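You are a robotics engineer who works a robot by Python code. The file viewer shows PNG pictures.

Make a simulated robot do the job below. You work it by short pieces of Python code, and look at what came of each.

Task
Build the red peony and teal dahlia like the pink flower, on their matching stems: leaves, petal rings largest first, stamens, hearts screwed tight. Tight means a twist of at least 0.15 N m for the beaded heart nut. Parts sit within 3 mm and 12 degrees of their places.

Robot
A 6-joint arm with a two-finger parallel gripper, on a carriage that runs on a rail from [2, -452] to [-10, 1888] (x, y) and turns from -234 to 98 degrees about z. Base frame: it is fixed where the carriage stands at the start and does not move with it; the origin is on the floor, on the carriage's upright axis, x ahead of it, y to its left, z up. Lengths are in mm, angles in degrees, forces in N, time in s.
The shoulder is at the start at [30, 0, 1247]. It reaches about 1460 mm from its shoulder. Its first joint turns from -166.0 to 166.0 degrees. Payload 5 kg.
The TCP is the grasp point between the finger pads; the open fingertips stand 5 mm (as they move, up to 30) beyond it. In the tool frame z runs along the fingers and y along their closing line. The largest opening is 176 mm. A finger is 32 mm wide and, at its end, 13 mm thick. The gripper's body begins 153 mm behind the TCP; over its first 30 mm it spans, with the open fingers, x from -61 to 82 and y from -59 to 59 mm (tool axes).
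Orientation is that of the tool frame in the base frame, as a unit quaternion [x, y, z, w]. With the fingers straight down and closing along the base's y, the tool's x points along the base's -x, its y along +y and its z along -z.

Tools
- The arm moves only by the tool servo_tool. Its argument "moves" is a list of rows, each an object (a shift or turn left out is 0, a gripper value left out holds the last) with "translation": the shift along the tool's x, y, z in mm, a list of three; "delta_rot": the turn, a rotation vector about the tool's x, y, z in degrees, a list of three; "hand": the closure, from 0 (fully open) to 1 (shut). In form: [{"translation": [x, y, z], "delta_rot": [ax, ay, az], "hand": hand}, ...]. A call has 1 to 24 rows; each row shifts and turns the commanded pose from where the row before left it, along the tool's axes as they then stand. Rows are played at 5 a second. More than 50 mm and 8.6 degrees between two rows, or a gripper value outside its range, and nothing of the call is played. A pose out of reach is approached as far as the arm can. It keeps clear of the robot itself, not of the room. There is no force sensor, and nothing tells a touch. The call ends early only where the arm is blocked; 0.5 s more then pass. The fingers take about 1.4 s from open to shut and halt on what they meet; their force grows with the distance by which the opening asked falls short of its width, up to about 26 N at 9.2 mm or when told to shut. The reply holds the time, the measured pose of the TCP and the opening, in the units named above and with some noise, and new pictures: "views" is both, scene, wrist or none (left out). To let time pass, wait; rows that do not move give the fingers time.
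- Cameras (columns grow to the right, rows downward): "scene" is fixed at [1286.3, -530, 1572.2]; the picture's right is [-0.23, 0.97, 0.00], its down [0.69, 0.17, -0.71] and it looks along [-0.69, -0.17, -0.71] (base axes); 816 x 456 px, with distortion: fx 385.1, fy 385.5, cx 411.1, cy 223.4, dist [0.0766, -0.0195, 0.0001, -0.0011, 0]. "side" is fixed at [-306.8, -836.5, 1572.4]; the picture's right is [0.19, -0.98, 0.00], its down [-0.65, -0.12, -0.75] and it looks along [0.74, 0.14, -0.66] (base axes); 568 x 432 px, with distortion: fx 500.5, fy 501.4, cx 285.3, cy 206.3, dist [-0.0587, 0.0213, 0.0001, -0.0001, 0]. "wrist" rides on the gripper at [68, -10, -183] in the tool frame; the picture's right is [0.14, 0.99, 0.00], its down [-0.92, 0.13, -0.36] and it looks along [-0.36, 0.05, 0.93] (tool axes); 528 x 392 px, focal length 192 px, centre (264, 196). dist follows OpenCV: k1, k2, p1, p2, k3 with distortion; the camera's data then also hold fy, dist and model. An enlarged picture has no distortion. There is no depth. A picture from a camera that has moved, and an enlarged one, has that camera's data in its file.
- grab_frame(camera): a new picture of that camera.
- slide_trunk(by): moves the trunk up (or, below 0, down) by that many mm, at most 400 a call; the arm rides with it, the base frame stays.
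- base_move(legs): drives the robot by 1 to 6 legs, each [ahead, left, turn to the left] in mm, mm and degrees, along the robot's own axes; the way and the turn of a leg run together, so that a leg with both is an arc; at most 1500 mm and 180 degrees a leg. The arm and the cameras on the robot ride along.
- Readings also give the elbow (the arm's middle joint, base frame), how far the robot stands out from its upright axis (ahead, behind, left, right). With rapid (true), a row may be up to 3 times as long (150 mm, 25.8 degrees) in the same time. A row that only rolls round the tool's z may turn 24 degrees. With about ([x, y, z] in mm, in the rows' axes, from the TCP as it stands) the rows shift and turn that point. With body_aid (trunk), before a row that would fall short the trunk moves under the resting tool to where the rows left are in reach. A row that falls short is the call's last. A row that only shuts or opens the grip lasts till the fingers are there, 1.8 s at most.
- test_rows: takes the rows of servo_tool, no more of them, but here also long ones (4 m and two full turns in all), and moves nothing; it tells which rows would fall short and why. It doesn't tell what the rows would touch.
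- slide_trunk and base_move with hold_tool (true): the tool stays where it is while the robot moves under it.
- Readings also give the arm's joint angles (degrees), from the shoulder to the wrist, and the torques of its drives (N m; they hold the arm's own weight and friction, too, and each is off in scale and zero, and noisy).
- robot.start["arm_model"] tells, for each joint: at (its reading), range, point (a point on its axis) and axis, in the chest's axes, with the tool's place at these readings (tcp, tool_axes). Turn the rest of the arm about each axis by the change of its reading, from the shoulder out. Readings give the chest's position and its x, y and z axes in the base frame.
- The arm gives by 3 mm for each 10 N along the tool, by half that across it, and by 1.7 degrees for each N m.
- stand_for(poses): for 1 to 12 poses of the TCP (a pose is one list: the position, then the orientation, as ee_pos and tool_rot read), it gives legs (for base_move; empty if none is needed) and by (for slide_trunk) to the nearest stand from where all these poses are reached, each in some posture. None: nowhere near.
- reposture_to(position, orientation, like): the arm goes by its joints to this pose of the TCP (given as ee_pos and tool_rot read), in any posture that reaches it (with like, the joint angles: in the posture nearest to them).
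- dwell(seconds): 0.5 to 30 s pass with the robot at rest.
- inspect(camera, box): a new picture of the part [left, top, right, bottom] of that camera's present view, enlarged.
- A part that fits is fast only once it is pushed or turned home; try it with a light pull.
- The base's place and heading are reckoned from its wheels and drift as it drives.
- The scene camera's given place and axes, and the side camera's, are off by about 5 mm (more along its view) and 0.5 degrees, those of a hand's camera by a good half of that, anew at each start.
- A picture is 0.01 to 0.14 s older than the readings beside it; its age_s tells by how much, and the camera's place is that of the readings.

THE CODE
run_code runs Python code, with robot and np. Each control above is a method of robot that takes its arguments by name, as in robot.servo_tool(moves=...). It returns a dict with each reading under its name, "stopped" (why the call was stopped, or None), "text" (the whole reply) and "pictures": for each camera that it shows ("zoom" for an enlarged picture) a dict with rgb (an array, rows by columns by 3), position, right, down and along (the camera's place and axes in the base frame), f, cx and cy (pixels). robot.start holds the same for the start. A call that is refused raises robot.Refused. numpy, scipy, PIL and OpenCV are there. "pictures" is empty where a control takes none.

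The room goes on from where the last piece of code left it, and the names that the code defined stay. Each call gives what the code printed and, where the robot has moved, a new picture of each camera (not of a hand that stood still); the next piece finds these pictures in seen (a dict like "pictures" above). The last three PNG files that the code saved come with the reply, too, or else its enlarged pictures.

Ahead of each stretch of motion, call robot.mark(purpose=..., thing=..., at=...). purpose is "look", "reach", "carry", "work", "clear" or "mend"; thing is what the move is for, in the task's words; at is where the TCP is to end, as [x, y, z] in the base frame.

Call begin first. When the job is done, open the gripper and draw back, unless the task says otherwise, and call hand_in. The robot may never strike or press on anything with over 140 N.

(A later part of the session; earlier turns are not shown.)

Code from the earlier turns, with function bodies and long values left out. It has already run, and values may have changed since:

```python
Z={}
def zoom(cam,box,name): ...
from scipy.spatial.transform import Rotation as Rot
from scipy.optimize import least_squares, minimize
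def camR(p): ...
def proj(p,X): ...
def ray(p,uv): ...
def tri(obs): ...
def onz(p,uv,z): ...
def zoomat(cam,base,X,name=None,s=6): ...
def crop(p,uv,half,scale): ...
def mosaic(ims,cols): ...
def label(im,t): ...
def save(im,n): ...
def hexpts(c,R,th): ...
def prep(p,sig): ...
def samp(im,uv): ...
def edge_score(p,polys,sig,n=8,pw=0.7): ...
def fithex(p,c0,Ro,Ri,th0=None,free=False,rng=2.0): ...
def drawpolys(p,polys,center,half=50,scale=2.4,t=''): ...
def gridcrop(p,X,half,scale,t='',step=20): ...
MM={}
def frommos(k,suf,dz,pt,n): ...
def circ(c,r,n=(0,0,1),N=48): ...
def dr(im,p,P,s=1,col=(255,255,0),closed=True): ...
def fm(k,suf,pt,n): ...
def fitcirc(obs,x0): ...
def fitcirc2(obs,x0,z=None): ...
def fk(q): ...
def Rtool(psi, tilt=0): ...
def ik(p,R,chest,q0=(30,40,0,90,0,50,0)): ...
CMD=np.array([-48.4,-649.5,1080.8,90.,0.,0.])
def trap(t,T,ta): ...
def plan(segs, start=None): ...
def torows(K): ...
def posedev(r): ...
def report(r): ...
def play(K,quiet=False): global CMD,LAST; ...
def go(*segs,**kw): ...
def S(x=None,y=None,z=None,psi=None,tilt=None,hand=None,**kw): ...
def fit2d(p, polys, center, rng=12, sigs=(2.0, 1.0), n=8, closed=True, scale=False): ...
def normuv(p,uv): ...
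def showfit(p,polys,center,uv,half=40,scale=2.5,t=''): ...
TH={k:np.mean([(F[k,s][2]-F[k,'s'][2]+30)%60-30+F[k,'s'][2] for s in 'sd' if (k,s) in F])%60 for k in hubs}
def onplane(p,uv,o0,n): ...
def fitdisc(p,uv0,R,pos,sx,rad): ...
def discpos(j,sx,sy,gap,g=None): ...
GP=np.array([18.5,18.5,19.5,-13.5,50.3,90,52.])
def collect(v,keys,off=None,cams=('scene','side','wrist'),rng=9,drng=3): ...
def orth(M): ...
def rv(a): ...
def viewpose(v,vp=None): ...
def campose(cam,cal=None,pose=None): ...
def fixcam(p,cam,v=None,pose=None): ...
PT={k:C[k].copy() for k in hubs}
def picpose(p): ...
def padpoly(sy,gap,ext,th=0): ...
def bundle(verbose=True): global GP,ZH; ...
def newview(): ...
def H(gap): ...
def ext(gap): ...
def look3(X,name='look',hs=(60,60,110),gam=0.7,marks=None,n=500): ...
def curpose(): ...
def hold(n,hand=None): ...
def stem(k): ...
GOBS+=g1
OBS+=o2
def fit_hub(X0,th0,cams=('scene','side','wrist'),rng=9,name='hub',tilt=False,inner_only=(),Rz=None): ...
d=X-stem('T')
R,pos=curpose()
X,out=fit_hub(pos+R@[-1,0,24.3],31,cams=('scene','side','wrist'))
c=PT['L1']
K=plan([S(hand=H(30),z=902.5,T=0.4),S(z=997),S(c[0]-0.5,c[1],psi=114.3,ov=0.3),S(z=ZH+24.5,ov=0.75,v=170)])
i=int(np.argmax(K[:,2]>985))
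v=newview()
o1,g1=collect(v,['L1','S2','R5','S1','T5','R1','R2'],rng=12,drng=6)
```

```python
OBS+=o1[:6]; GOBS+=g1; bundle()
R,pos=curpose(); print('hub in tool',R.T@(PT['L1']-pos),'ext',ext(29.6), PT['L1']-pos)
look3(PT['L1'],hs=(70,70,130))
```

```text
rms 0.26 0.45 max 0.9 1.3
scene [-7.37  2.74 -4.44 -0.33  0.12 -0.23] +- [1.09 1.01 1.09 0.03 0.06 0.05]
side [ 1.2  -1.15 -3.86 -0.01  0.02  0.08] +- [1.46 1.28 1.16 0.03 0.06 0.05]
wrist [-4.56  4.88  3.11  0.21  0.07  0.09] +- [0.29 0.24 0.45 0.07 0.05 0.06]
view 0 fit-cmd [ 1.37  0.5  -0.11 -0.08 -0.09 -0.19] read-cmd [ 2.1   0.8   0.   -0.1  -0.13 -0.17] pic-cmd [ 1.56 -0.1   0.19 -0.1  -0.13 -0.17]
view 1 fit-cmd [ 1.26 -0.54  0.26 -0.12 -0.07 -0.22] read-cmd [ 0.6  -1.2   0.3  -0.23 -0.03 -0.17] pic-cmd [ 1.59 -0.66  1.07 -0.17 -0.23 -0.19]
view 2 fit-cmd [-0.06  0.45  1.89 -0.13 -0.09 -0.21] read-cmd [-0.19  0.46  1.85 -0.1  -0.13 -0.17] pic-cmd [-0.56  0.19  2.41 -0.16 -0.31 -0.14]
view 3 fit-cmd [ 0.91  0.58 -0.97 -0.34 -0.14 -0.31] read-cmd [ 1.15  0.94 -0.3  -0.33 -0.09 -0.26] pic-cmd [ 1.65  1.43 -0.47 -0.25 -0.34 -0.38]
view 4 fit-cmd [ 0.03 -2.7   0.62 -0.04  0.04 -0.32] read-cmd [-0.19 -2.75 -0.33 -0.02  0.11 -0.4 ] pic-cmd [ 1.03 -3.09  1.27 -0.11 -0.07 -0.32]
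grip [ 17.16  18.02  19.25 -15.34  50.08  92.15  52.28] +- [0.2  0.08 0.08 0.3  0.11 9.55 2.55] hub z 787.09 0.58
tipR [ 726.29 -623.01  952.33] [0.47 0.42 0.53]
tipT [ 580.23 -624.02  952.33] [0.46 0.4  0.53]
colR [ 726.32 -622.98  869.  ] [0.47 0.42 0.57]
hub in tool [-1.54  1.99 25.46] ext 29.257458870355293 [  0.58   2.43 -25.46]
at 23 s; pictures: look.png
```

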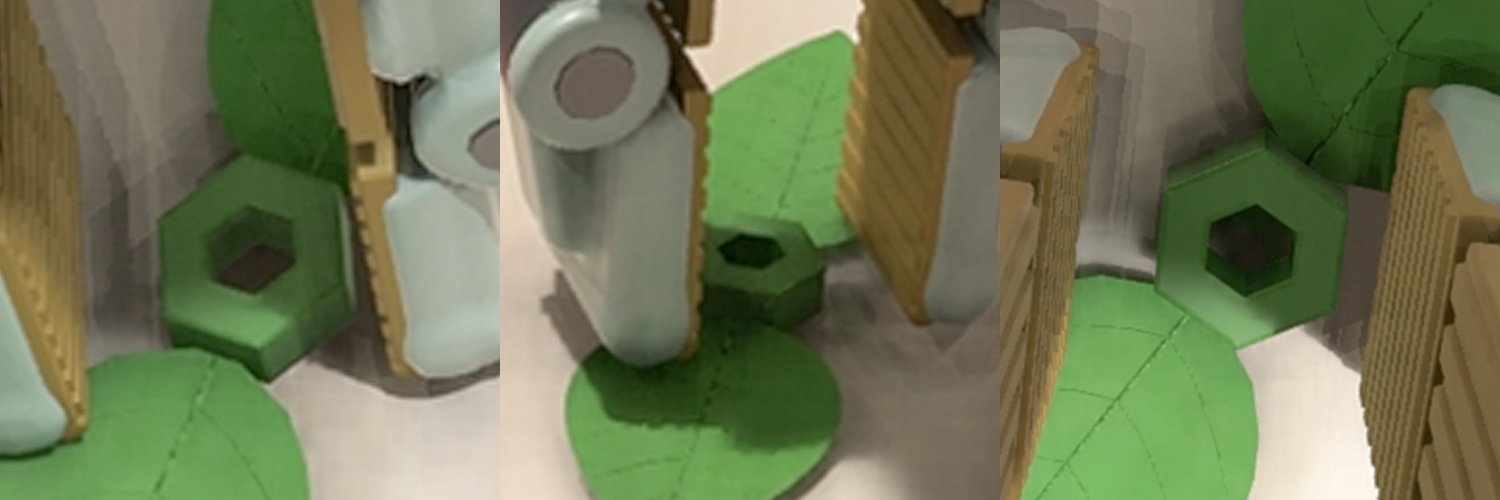

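```python
RB=rv([-0.14,-0.07,-0.26])
def torows(K):
    rows=[]
    for a,b in zip(K[:-1],K[1:]):
        Ra=RB@Rtool(a[3],a[4]);Rb=RB@Rtool(b[3],b[4])
        rows.append(dict(translation=[round(float(v),4) for v in Ra.T@(b[:3]-a[:3])],delta_rot=[round(float(v),5) for v in np.degrees(Rot.from_matrix(Ra.T@Rb).as_rotvec())],hand=round(float(np.clip(b[5],0,1)),4)))
    return rows
CMD[:3]+=[0.1,-2.3,0.4]
c=PT['L1']
robot.mark(purpose='reach',thing='leaves for the red peony',at=[c[0],c[1],ZH+24])
K=plan([S(c[0],c[1],ZH+24.0,T=0.4),S(hand=H(12),ov=0.2,T=0.3)]); K=np.vstack([K,K[-1],K[-1]]); r=play(K)
assert 16<r['finger_gap']<19.5
t_=stem('R')
robot.mark(purpose='carry',thing='leaves for the red peony',at=[t_[0],t_[1],902])
K=plan([S(z=992),S(t_[0],t_[1],psi=121.2,ov=0.85,v=190)]); print(K[:,:4])
r=play(K)
v=newview(); o1,g1=collect(v,['T6','R4','R2','T5','T2','S1','R1'],rng=12,drng=6)
```

```text
t 24.9 pos [937.3, -776.0, 811.3] dev [-0.01 -1.18  0.21] [-0.02  0.11 -0.4 ] gap 18.1 q [26.6, 59.7, 0.0, 60.1, -0.1, 60.3, -50.6] tq [-3.66, -66.66, -0.59, -14.64, 0.13, 0.12, -0.2] stopped None
[[ 937.31 -774.82  811.09  114.3 ]
 [ 937.31 -774.82  818.5   114.3 ]
 [ 937.31 -774.82  840.75  114.3 ]
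 [ 935.1  -773.24  875.23  114.37]
 [ 922.93 -764.48  910.95  114.77]
 [ 900.42 -748.28  946.67  115.51]
 [ 874.8  -729.85  975.9   116.34]
 [ 849.18 -711.42  990.34  117.18]
 [ 823.56 -692.99  992.    118.02]
 [ 797.93 -674.55  992.    118.86]
 [ 772.31 -656.12  992.    119.7 ]
 [ 747.58 -638.32  992.    120.5 ]
 [ 731.61 -626.84  992.    121.03]
 [ 726.29 -623.01  992.    121.2 ]]
t 27.9 pos [728.0, -621.8, 992.7] dev [1.71 1.21 0.7 ] [-0.16 -0.28 -0.1 ] gap 18.1 q [23.5, 30.1, 0.0, 99.1, 0.1, 50.5, -54.6] tq [-3.28, -46.37, 1.1, -15.22, 0.14, -0.04, -0.19] stopped None
at 28 s; pictures: scene, wrist, side, col.png
```

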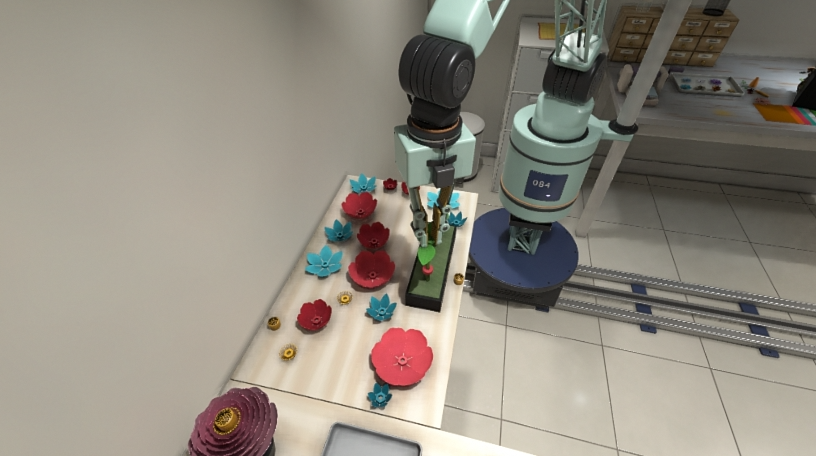

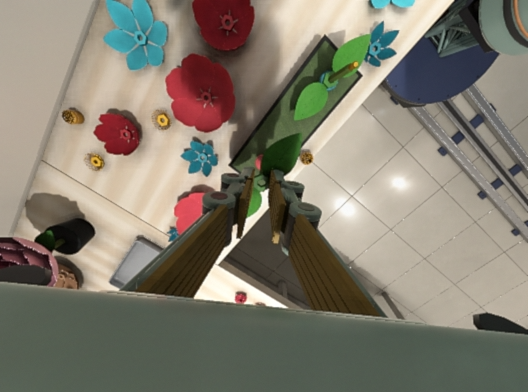

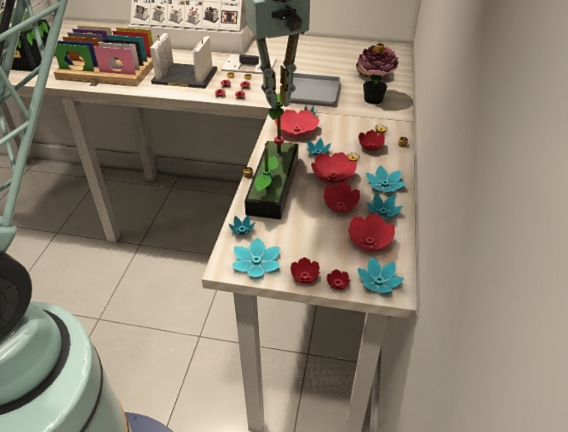

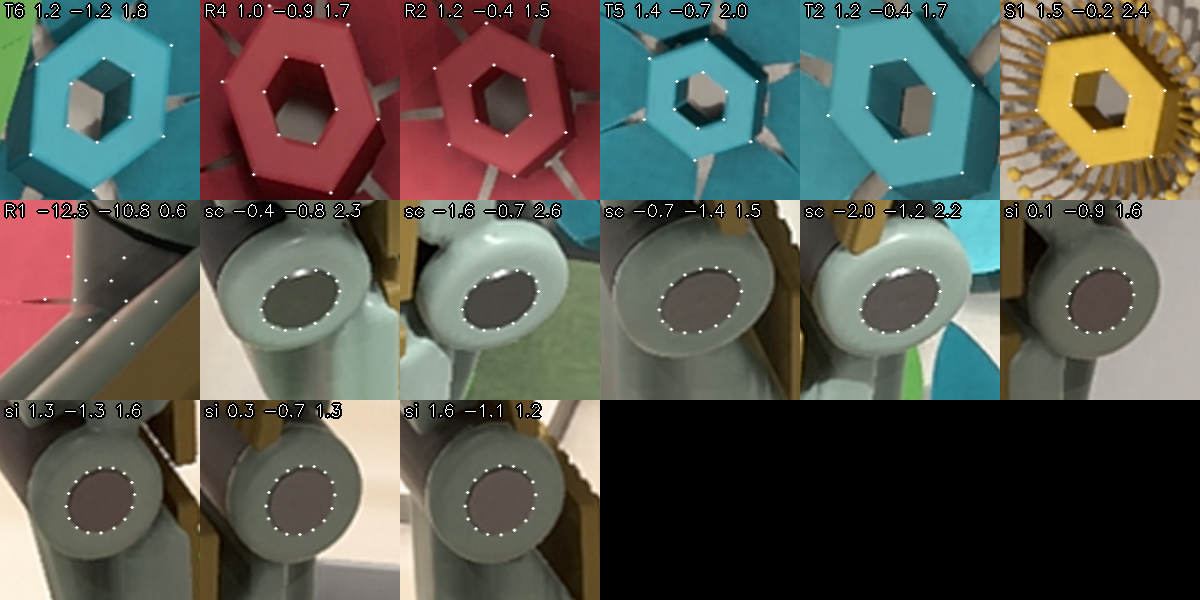

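```python
OBS+=o1[:6]; GOBS+=g1; bundle()
R,pos=curpose()
X,out=fit_hub(pos+R@[-0.5,0,24.3],31)
print('offset to stem',X-stem('R'))
```

```text
rms 0.26 0.5 max 0.9 1.3
scene [-7.74  2.73 -4.9  -0.33  0.13 -0.23] +- [1.01 0.94 1.04 0.03 0.06 0.05]
side [ 1.8  -0.96 -4.4  -0.02  0.02  0.08] +- [1.42 1.24 1.1  0.02 0.06 0.05]
wrist [-4.56  4.92  3.19  0.22  0.08  0.08] +- [0.27 0.22 0.44 0.07 0.05 0.06]
view 0 fit-cmd [ 1.38  0.57 -0.29 -0.08 -0.09 -0.18] read-cmd [ 2.1   0.8   0.   -0.1  -0.13 -0.17] pic-cmd [ 1.56 -0.1   0.19 -0.1  -0.13 -0.17]
view 1 fit-cmd [ 1.3  -0.47  0.21 -0.12 -0.07 -0.21] read-cmd [ 0.6  -1.2   0.3  -0.23 -0.03 -0.17] pic-cmd [ 1.59 -0.66  1.07 -0.17 -0.23 -0.19]
view 2 fit-cmd [ 0.    0.52  1.92 -0.13 -0.09 -0.2 ] read-cmd [-0.19  0.46  1.85 -0.1  -0.13 -0.17] pic-cmd [-0.56  0.19  2.41 -0.16 -0.31 -0.14]
view 3 fit-cmd [ 0.92  0.59 -1.09 -0.34 -0.13 -0.29] read-cmd [ 1.15  0.94 -0.3  -0.33 -0.09 -0.26] pic-cmd [ 1.65  1.43 -0.47 -0.25 -0.34 -0.38]
view 4 fit-cmd [-0.15 -2.6   0.64 -0.04  0.04 -0.31] read-cmd [-0.19 -2.75 -0.33 -0.02  0.11 -0.4 ] pic-cmd [ 1.03 -3.09  1.27 -0.11 -0.07 -0.32]
view 5 fit-cmd [ 1.76  0.9   0.99 -0.11 -0.35 -0.11] read-cmd [ 1.71  1.21  0.7  -0.16 -0.28 -0.1 ] pic-cmd [ 0.95  1.72  2.1  -0.21 -0.38 -0.09]
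grip [ 17.13  17.96  19.18 -15.34  50.04  91.79  52.5 ] +- [0.19 0.07 0.07 0.3  0.11 9.44 2.5 ] hub z 787.17 0.56
tipR [ 726.24 -623.01  952.28] [0.43 0.38 0.51]
tipT [ 580.26 -624.01  952.28] [0.44 0.38 0.51]
colR [ 726.26 -622.97  869.02] [0.43 0.38 0.55]
   scene xy at z0 [ 727.92 -621.89] ang 35.0 scale 0.969 [] score 1.3
   side xy at z0 [ 728.16 -622.27] ang 33.0 scale 0.972 [] score 1.69
   wrist xy at z0 [ 728.25 -622.08] ang 33.1 scale 1.005 [] score 1.45
  hub [ 728.13 -622.08  968.77] res [0.24 0.21 0.09] in tool [ 0.02  0.1  24.21]
offset to stem [ 1.89  0.92 16.49]
at 28 s; pictures: hub.png
```

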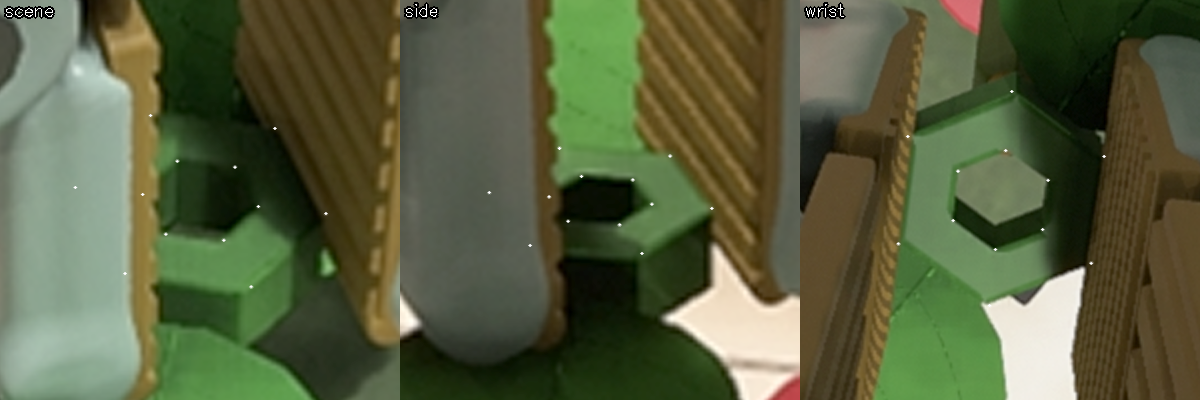

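```python
robot.mark(purpose='carry',thing='leaves for the red peony',at=[CMD[0]-1.5,CMD[1]-.7,901])
r=go(S(CMD[0]-1.5,CMD[1]-0.7,T=0.2),S(z=CMD[2]-30,v=35,ov=0.2))
R,pos=curpose()
look3(pos+R@[0,0,25],hs=(70,70,130))
```

```text
t 29.6 pos [726.4, -623.7, 960.6] dev [ 1.61  0.01 -1.4 ] [ 0.03 -0.11 -0.24] gap 18.1 q [23.6, 31.7, 0.0, 100.7, 0.2, 47.6, -54.8] tq [-4.31, -48.0, 0.04, -13.4, -0.2, 0.27, -0.14] stopped None
at 30 s; pictures: scene, wrist, side, look.png
```

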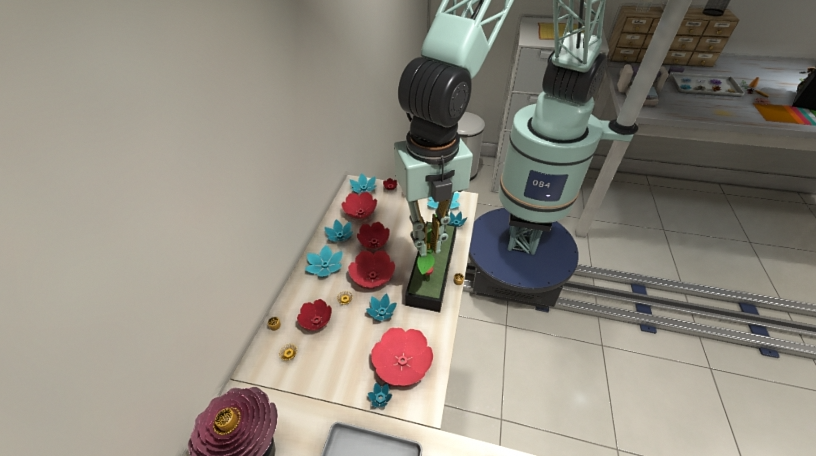

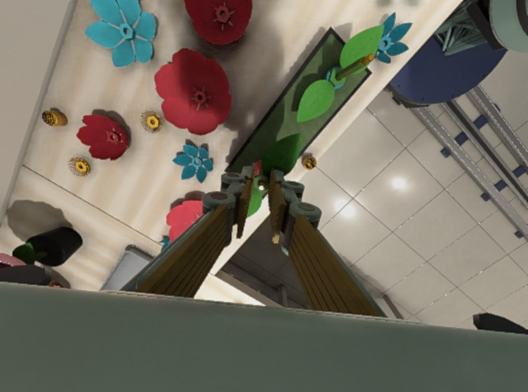

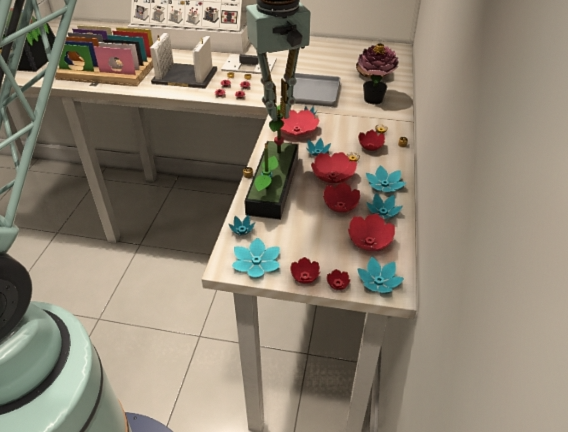

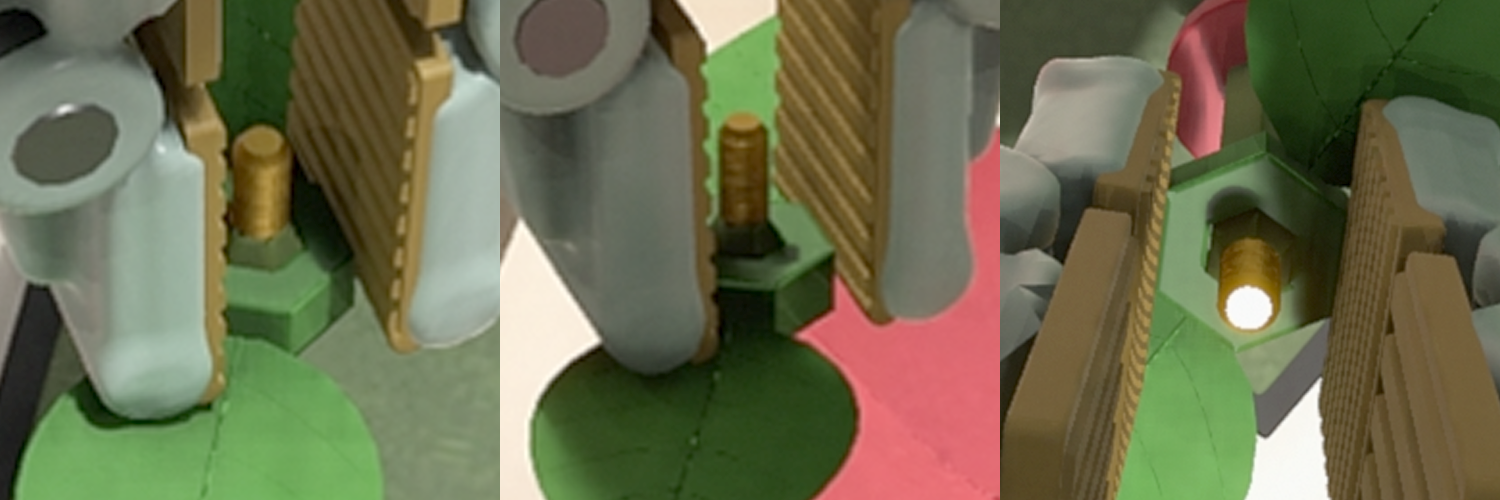

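```python
r=go(S(CMD[0],CMD[1]+0.3,z=901.2,v=70))
R,pos=curpose(); look3(pos+R@[0,0,25],name='seat',hs=(90,90,130))
assert abs(r['ee_pos'][2]-901.8)<2.5
CMD[:2]+=[1.0,0.3]
robot.mark(purpose='clear',thing='leaves for the red peony',at=[CMD[0],CMD[1],997])
c=PT['R1']; zt=ZH+24; zg=zt+ext(112); print(c,TH['R1'],zg)
K=plan([S(hand=H(30),z=902.5,T=0.4),S(z=992),S(c[0],c[1],psi=TH['R1']+60,hand=H(138),ov=0.3),S(z=zg,ov=0.6,v=170)]); print(K)
i=int(np.argmax(K[:,2]>985))
robot.mark(purpose='reach',thing='largest red petal ring',at=[c[0],c[1],zg])
r=play(K)
R,pos=curpose(); print('hub in tool',R.T@(c-pos))
look3(c+[0,0,25],hs=(230,200,500))
```

```text
t 31.2 pos [726.7, -624.8, 900.9] dev [ 1.91 -1.39 -0.3 ] [ 0.06 -0.22 -0.24] gap 18.1 q [23.7, 35.0, 0.0, 103.2, 0.2, 41.7, -54.9] tq [-4.69, -48.05, 0.97, -13.09, 0.13, 0.33, -0.32] stopped None
[ 913.16 -636.77  787.14] 7.793156378942255 836.1747120176648
[[ 725.79 -623.11  901.2   121.2     0.      0.93]
 [ 725.79 -623.11  901.62  121.2     0.      0.9 ]
 [ 725.79 -623.11  902.4   121.2     0.      0.83]
 [ 725.79 -623.11  905.27  121.2     0.      0.83]
 [ 725.79 -623.11  925.87  121.2     0.      0.83]
 [ 725.79 -623.11  963.09  121.2     0.      0.83]
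 [ 730.47 -623.45  987.13  119.87    0.      0.81]
 [ 747.81 -624.72  992.    114.92    0.      0.75]
 [ 773.98 -626.63  992.    107.47    0.      0.67]
 [ 800.44 -628.55  992.     99.92    0.      0.58]
 [ 826.9  -630.48  992.     92.38    0.      0.5 ]
 [ 853.36 -632.41  992.     84.84    0.      0.41]
 [ 879.82 -634.34  986.81   77.3     0.      0.32]
 [ 902.44 -635.99  966.01   70.85    0.      0.25]
 [ 912.6  -636.73  933.68   67.95    0.      0.21]
 [ 913.16 -636.77  900.8    67.79    0.      0.21]
 [ 913.16 -636.77  867.96   67.79    0.      0.21]
 [ 913.16 -636.77  844.12   67.79    0.      0.21]
 [ 913.16 -636.77  836.17   67.79    0.      0.21]]
t 35.3 pos [912.0, -637.3, 836.4] dev [-1.16 -0.53  0.23] [-0.13 -0.09 -0.17] gap 137.6 q [19.8, 51.4, 0.0, 76.1, 0.1, 52.4, 2.5] tq [-4.04, -63.07, 0.21, -15.72, 0.46, -0.01, -0.21] stopped None
hub in tool [-0.75  1.01 49.26]
at 35 s; pictures: scene, wrist, side, seat.png, look.png
```

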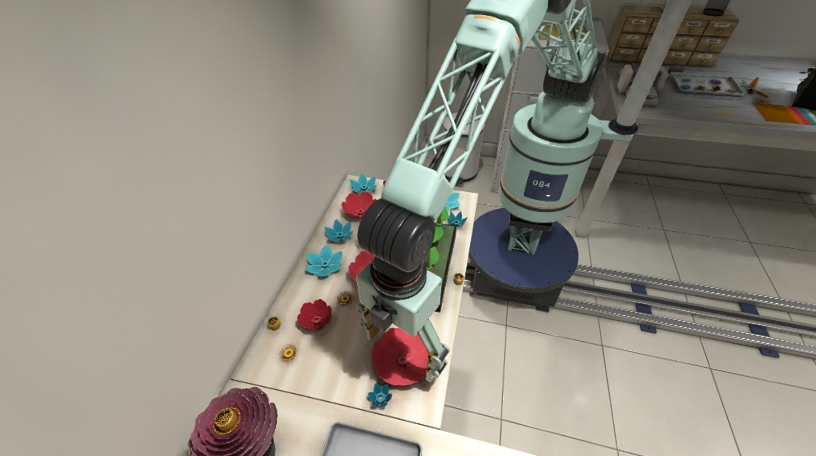

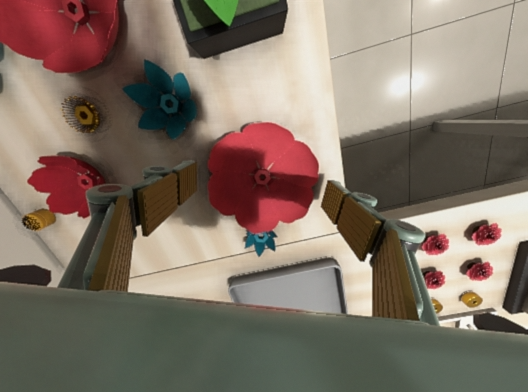

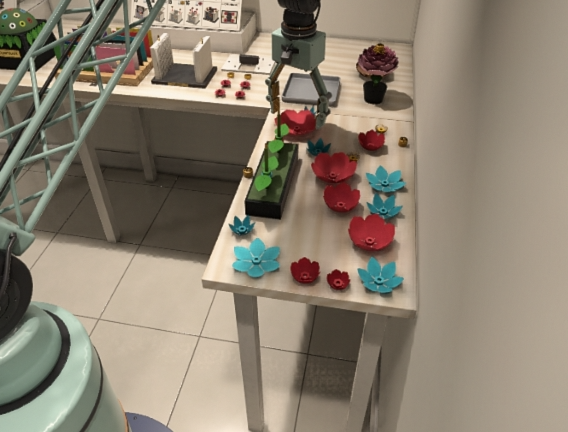

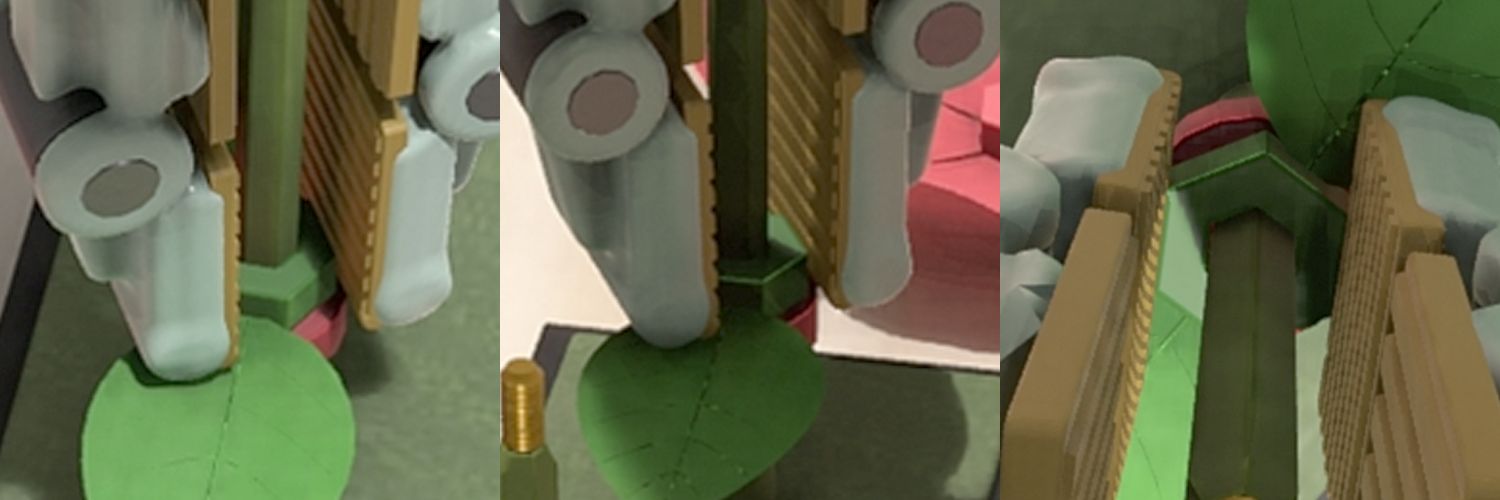

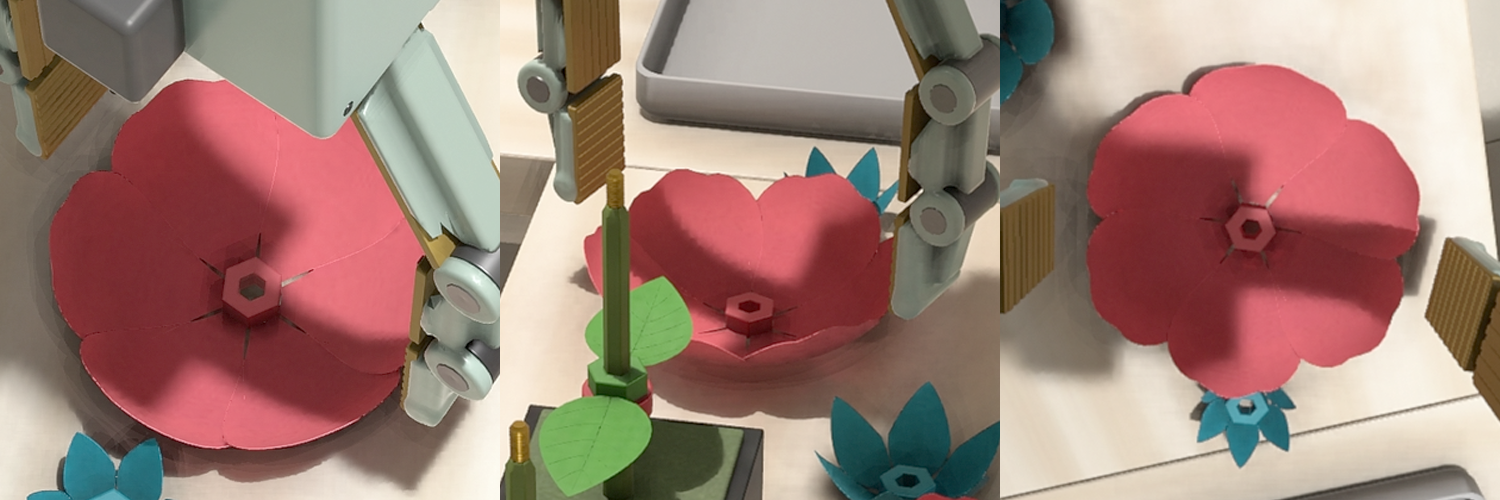

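```python
def lk(cam,pt,n=500):
    i=['scene','side','wrist'].index(cam); M=MM['look',cam]; return Z['look_'+cam],(np.array(pt)-[i*n,0]-M[:,2])/M[0,0]
def fitsix(obs,c,x0):
    def res(x):
        r=[]
        for p,uv in obs:
            q=proj(p,hexpts(c+[0,0,x[1]],x[0],x[2])); d=uv-q; r+=list(d[np.linalg.norm(d,axis=1).argmin()])
        return r
    o=least_squares(res,x0); return o.x,np.sqrt(2*o.cost/len(obs))
obs=[lk('wrist',p) for p in [(1193,95),(1347,120),(1403,260),(1298,352),(1168,342),(1102,218)]]+[lk('side',(758,198)),lk('scene',(113,173)),lk('scene',(86,337))]
print('notch',fitsix(obs,PT['R1'],[55,28,8]))
obs=[lk('wrist',p) for p in [(1280,67),(1417,185),(1375,343),(1228,395),(1100,308),(1112,132)]]
print('tip',fitsix(obs,PT['R1'],[60,40,38]))
```

```text
notch (array([57.28, 12.42,  7.2 ]), np.float64(3.7672643581143586))
tip (array([64.49, 21.47, 36.6 ]), np.float64(2.9493195532327436))
at 35 s; pictures: none, as the robot has not moved
```

```python
notch={('R1','s'):[(220,50),(347,136),(333,292),(177,360),(41,261),(70,108)],('R1','d'):[(606,131),(598,260)],
('R2','s'):[(1004,79),(1123,135),(873,141),(990,308)],('R2','d'):[(1383,100),(1512,128),(1268,152),(1420,272)],
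('R3','s'):[(193,503),(300,537),(85,550),(203,672)],('R3','d'):[(553,468),(715,505),(668,700)],
('R4','s'):[(972,490),(1098,518),(865,565),(1022,687)],('R4','d'):[(1343,482),(1495,508),(1463,697)],
('R5','s'):[(175,872),(310,905),(52,965),(222,1120)],('R5','d'):[(543,927),(663,930)],
('R6','s'):[(946,942),(1048,940)],('R6','d'):[(1305,893),(1465,895)],('R7','s'):[(148,1372),(232,1367)],('R7','d'):[(505,1348),(633,1325)]}
def rim(c,rn,hn,rt,ht,pa,pw=2.2,N=8):
    ph=np.linspace(-30,30,N,endpoint=False); s=1-abs(ph/30)**pw
    a=np.radians((pa+ph[None]+60*np.arange(6)[:,None]).ravel()); r=np.tile(rn+(rt-rn)*s,6); h=np.tile(hn+(ht-hn)*s,6)
    return np.array(c)+np.stack([r*np.cos(a),r*np.sin(a),h],-1)
RIM={}; ims=[]
for i in range(1,8):
    k='R%d'%i; obs=[]
    for suf,cam in (('s','scene'),('d','side')):
        n=(i-1)*2+(suf=='d'); off=np.array([(n%4)*400,(n//4)*400]); M=MM[k,suf]; p=fixcam(Z[k+'_'+suf],cam)
        obs+=[(p,(np.array(pt)-off-M[:,2])/M[0,0]) for pt in notch[k,suf]]
    pa=TH[k]+(30 if i%2 else 0)
    xn,e=fitsix(obs,PT[k],[60-5*i,15,pa+30]); ps=[fixcam(Z[k+'_s'],'scene'),fixcam(Z[k+'_d'],'side')]
    best=max(((sum(edge_score(p,[rim(PT[k],xn[0],xn[1],xn[0]+dr_,xn[1]+dh,xn[2]+30)],1.5,n=2) for p in ps),dr_,dh) for dr_ in np.arange(1,10,.7) for dh in np.arange(4,15,.7)))
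    RIM[k]=(xn[0],xn[1],xn[0]+best[1],xn[1]+best[2]); print(k,'notch',xn[:2],'ang off',round((xn[2]-pa)%60-30,1),'rms',round(e,1),'tip',np.array(RIM[k][2:]))
    for p,suf in zip(ps,'sd'):
        half=[200,170,150,130,120,100,100][i-1]
        ims.append(showfit(p,[rim(PT[k],*RIM[k],xn[2]+30)],PT[k]+[0,0,10],proj(p,PT[k]+[0,0,10]),half,150/half,k))
save(mosaic(ims,5),'rims')
```

```text
R1 notch [57.41 12.48] ang off -0.6 rms 2.6 tip [64.01 25.58]
R2 notch [51.77 16.43] ang off 0.8 rms 4.2 tip [58.37 30.93]
R3 notch [46.84 17.57] ang off -0.3 rms 4.0 tip [52.04 32.07]
R4 notch [41.95 14.82] ang off 0.0 rms 3.0 tip [45.05 29.32]
R5 notch [34.11 13.25] ang off -0.7 rms 3.3 tip [37.91 26.35]
R6 notch [27.63 10.35] ang off -0.2 rms 1.1 tip [31.43 19.25]
R7 notch [22.13  4.8 ] ang off 0.1 rms 1.9 tip [24.53 12.3 ]
at 35 s; pictures: rims.png
```

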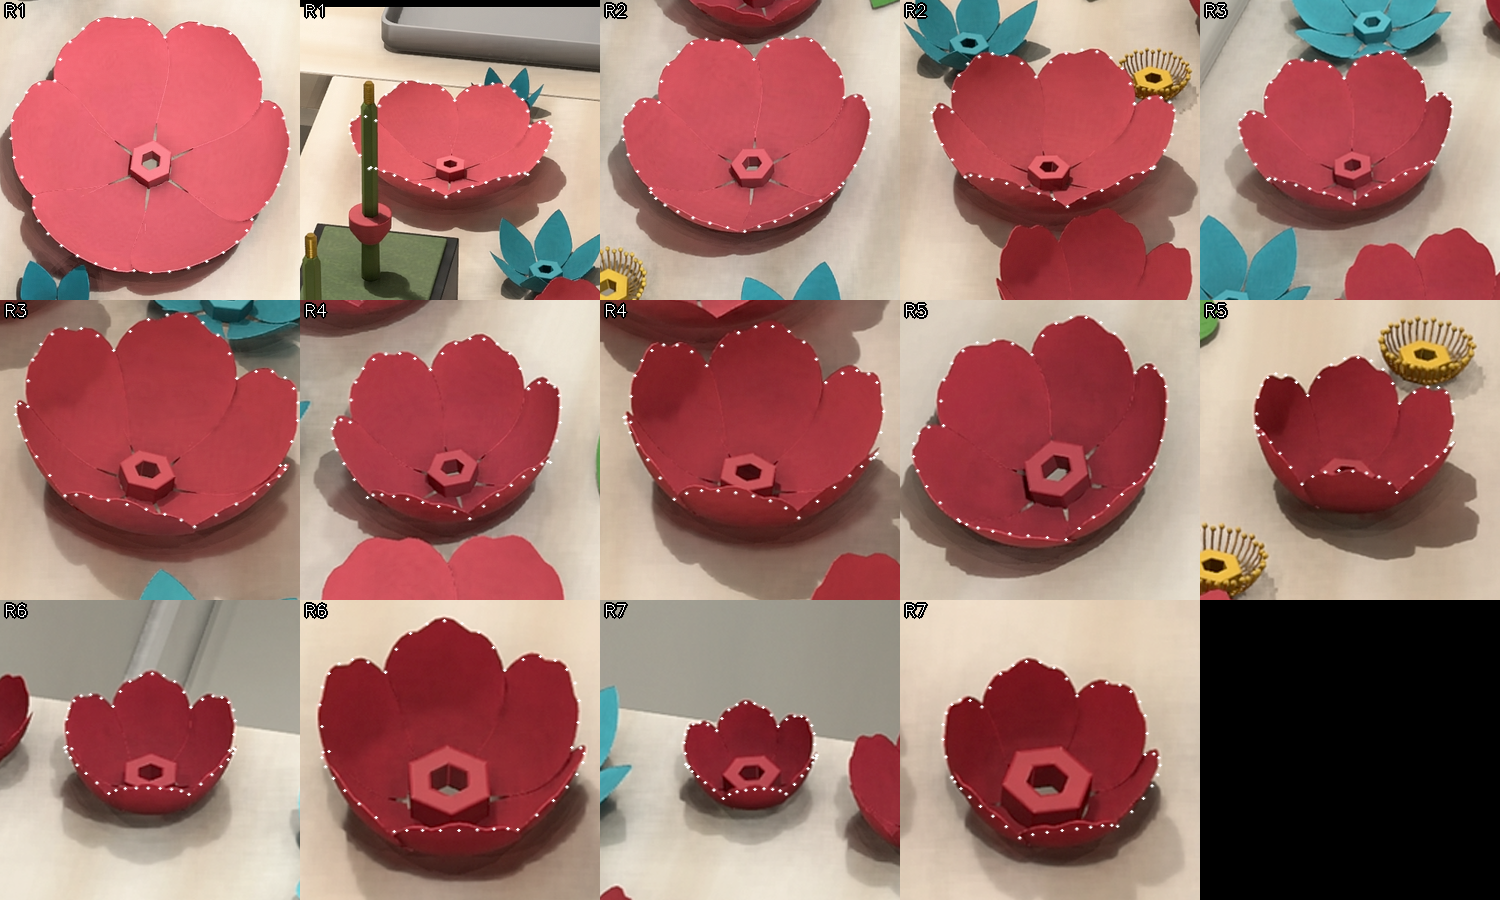

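```python
PW={}
def contact(k):
    P=rim([0,0,0],*RIM[k],30,pw=PW.get(k,2.2),N=120); m=(abs(P[:,1])<=15.5); i=np.argmax(np.where(m,P[:,0],-1)); return 2*P[i,0],P[i,2],abs(P[i,1])
for i in range(1,8): print(i,np.array(contact('R%d'%i)))
w,hc,_=contact('R1'); zg=ZH+hc-11+ext(w); c=PT['R1']
robot.mark(purpose='reach',thing='largest red petal ring',at=[c[0],c[1],zg])
K=plan([S(c[0]+0.8,c[1]+0.4,zg,v=60),S(hand=H(w-7),ov=0.1,T=0.4)]); K=np.vstack([K,K[-1],K[-1]]); r=play(K)
R,pos=curpose(); print('hub in tool',R.T@(c-pos))
look3(c+[0,0,15],hs=(230,200,420))
```

```text
1 [121.05  21.83  13.97]
2 [110.07  27.04  13.21]
3 [98.52 27.64 10.92]
4 [86.23 23.38  7.6 ]
5 [71.76 22.34  7.95]
6 [59.14 17.02  7.37]
7 [46.46 10.01  5.15]
t 37.7 pos [912.5, -636.2, 820.2] dev [-1.46  0.17 -1.12] [ 0.    0.   -0.17] gap 121.3 q [19.8, 52.1, 0.0, 76.4, 0.0, 51.4, 2.6] tq [-2.82, -64.35, -1.21, -14.09, 0.28, 0.18, -0.36] stopped None
hub in tool [-0.83 -0.28 33.06]
at 38 s; pictures: scene, wrist, side, look.png
```

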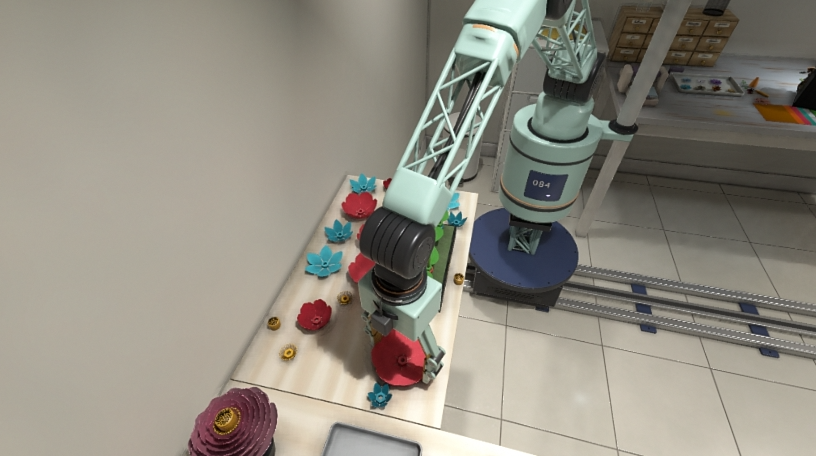

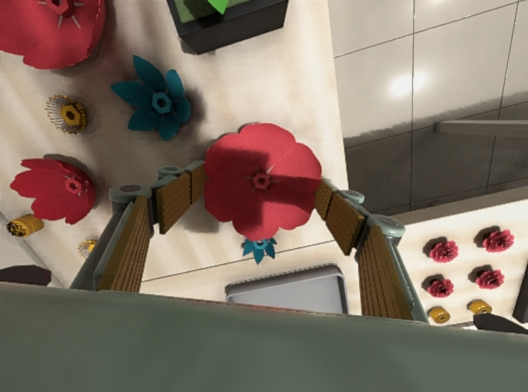

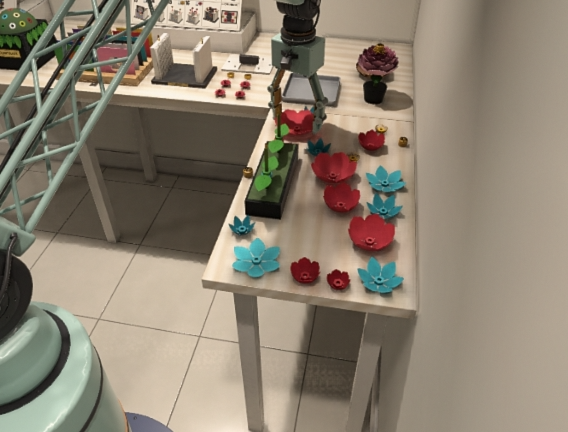

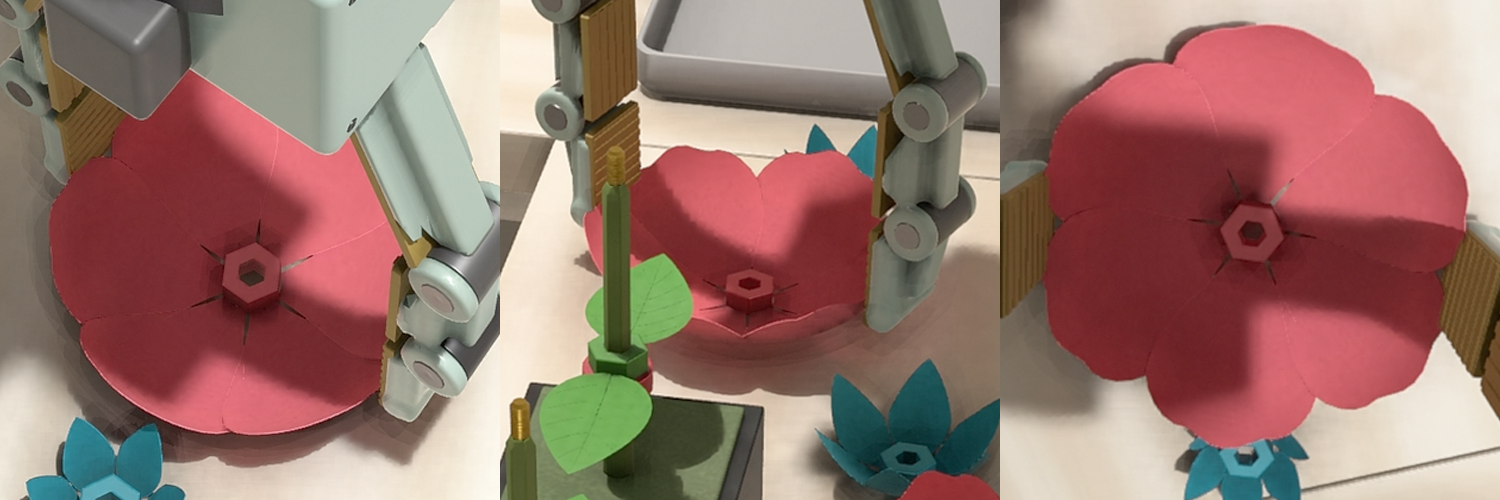

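```python
HT=np.array([-0.8,0,33.1])
t_=stem('R'); c=t_-Rtool(91.2)@HT
robot.mark(purpose='carry',thing='largest red petal ring',at=[c[0],c[1],920])
K=plan([S(z=1000.5),S(c[0],c[1],psi=91.2,ov=0.7,v=190)]); print(K[:,:4])
r=play(K)
v=newview(); o1,g1=collect(v,['R4','R2','T2','T6','T4'],rng=12,drng=8)
R,pos=curpose()
X,out=fit_hub(pos+R@HT,31,tilt=True)
print('offset to stem',X-stem('R'))
```

```text
[[ 913.96 -636.37  821.32   67.79]
 [ 913.96 -636.37  831.31   67.79]
 [ 913.96 -636.37  861.28   67.79]
 [ 913.48 -636.34  902.68   67.85]
 [ 900.56 -635.42  944.13   69.46]
 [ 870.25 -633.28  981.     73.22]
 [ 833.7  -630.69  998.93   77.76]
 [ 797.16 -628.1  1000.5    82.29]
 [ 760.67 -625.52 1000.5    86.83]
 [ 734.25 -623.65 1000.5    90.11]
 [ 725.44 -623.02 1000.5    91.2 ]]
t 40.3 pos [726.0, -625.0, 1000.7] dev [ 0.56 -1.98  0.2 ] [-0.12  0.11 -0.28] gap 120.7 q [23.6, 29.7, 0.0, 98.6, -0.3, 51.7, -24.3] tq [-4.98, -47.51, 1.43, -14.9, 0.02, 0.27, -0.42] stopped None
   scene xy at z0 [ 726.27 -624.91] ang 30.6 scale 1.002 [] score 2.33
   side xy at z0 [ 725.08 -625.4 ] ang 27.8 scale 1.013 [] score 2.27
   wrist xy at z0 [ 726.16 -625.  ] ang 29.8 scale 1.003 [0.34 0.56] score 1.89
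  hub [ 726.09 -625.05  967.19] res [0.17 0.22 0.19] in tool [-0.16  0.01 33.51]
offset to stem [-0.15 -2.05 14.9 ]
at 40 s; pictures: scene, wrist, side, col.png, hub.png
```

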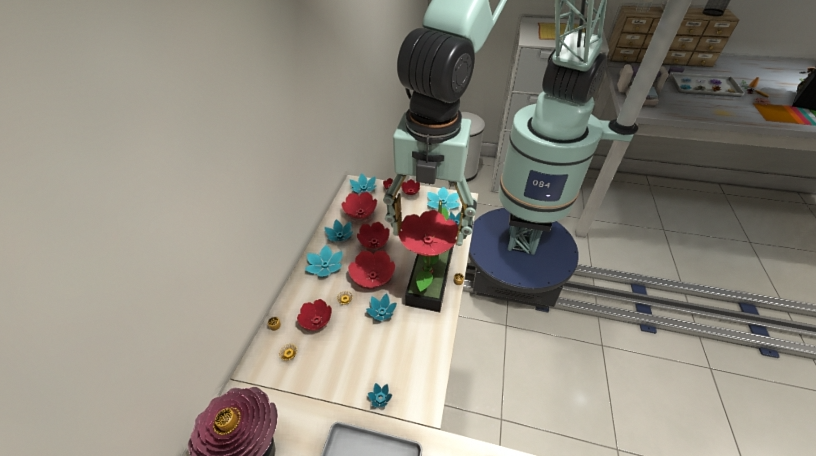

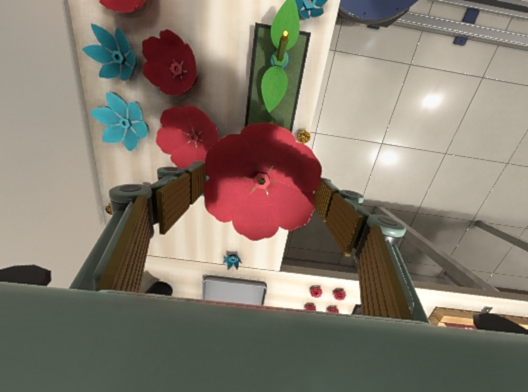

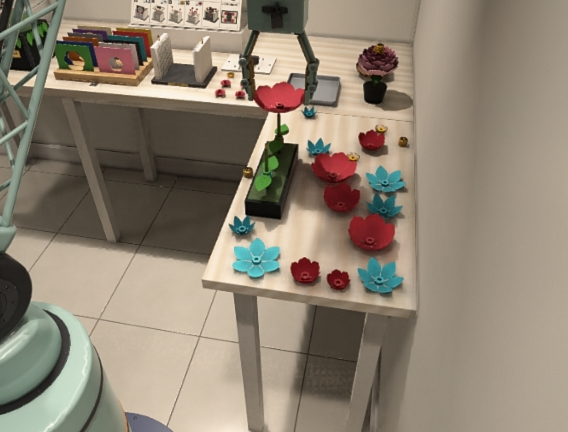

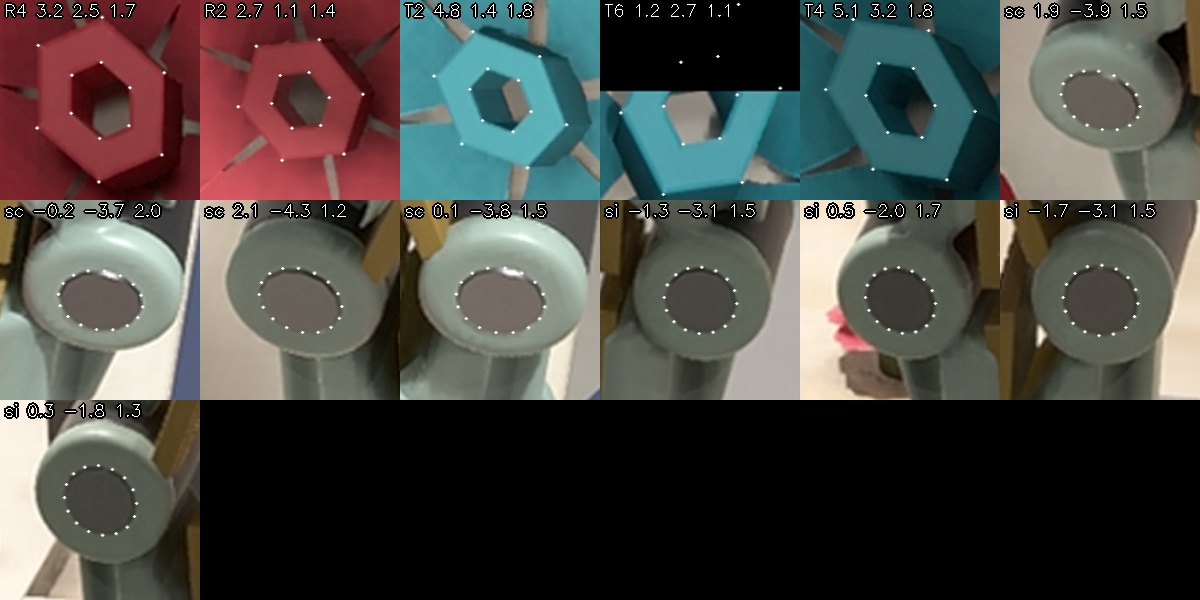

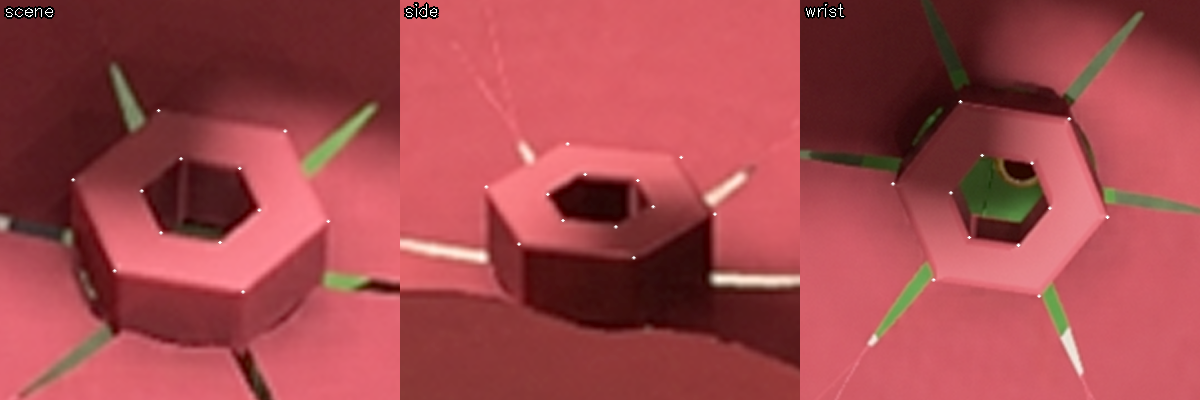

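```python
OBS+=[o1[i] for i in (0,1,2,4)]; GOBS+=g1; bundle(False); print(GP, stem('R'))
r=go(S(CMD[0]+0.1,CMD[1]+1.6,CMD[2]-5,psi=CMD[3]+0.8,T=0.4))
R,pos=curpose()
X,out=fit_hub(pos+R@HT,31)
print('offset to stem',X-stem('R'))
```

```text
[ 17.04  17.91  19.13 -15.43  50.05  91.72  52.25] [ 726.24 -623.01  952.27]
t 41.2 pos [724.8, -623.5, 996.8] dev [-0.74 -2.08  1.3 ] [-0.23 -0.   -0.28] gap 120.7 q [23.5, 29.9, 0.0, 99.1, -0.3, 51.1, -25.0] tq [-4.36, -46.91, -0.86, -14.9, 0.15, 0.43, -0.06] stopped None
   scene xy at z0 [ 727.36 -622.87] ang 30.9 scale 1.0 [] score 2.37
   side xy at z0 [ 722.1 -624.1] ang 28.9 scale 1.008 [] score 2.24
   wrist xy at z0 [ 725.05 -623.56] ang 31.9 scale 1.0 [] score 1.91
  hub [ 725.59 -623.35  961.69] res [0.18 0.05 0.16] in tool [-0.8   0.27 35.11]
offset to stem [-0.65 -0.35  9.42]
at 41 s; pictures: scene, wrist, side, hub.png
```

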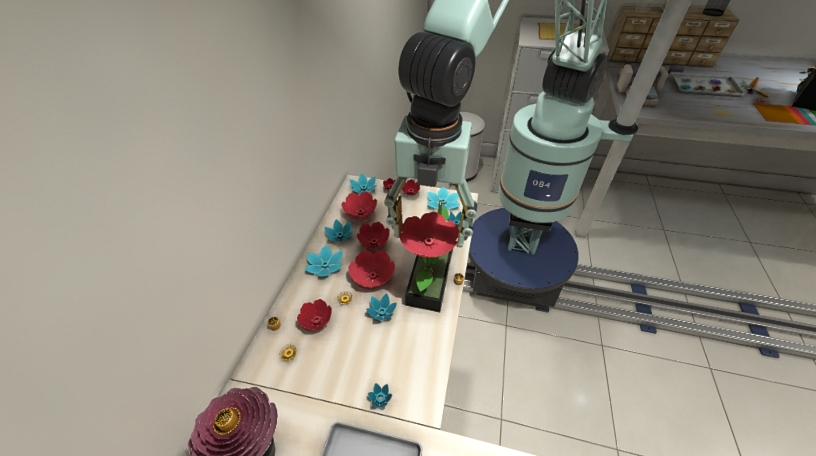

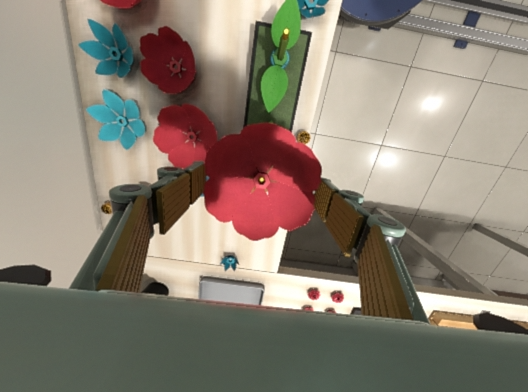

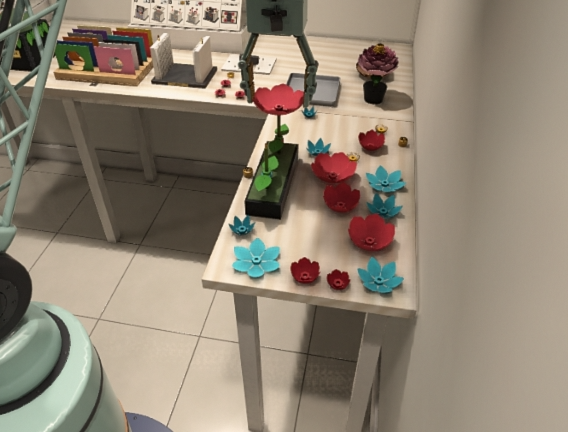

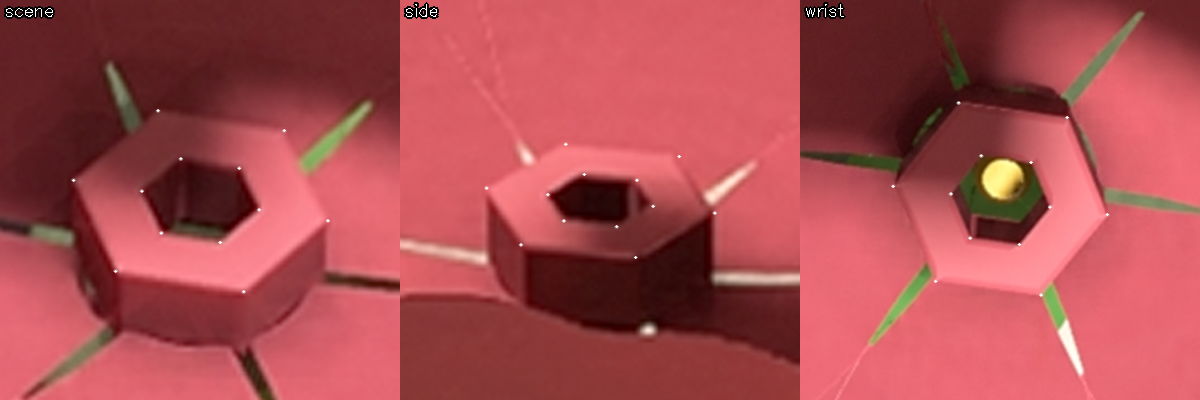

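```python
r=go(S(CMD[0]+0.5,CMD[1]+0.3,T=0.2),S(z=CMD[2]-26,v=35,ov=0.2))
R,pos=curpose()
X,out=fit_hub(X+[0.5,0.3,-26],31,tilt=True)
print('offset to stem',X-stem('R'))
```

```text
t 43.1 pos [725.4, -622.0, 971.3] dev [-0.64 -0.88  1.8 ] [-0.11 -0.23 -0.17] gap 120.7 q [23.6, 31.1, 0.0, 100.6, 0.0, 47.9, -25.2] tq [-6.45, -47.65, 0.7, -12.98, 0.81, 0.8, -0.36] stopped None
   scene xy at z0 [ 726.05 -622.79] ang 33.2 scale 1.007 [] score 1.73
   side xy at z0 [ 726.16 -623.06] ang 26.4 scale 1.046 [] score 1.65
   wrist xy at z0 [ 726.72 -621.95] ang 31.8 scale 1.019 [-1.47 -1.13] score 1.58
  hub [ 726.44 -622.57  935.8 ] res [0.28 0.51 0.66] in tool [-0.88 -0.53 35.5 ]
offset to stem [  0.19   0.43 -16.47]
at 43 s; pictures: scene, wrist, side, hub.png
```

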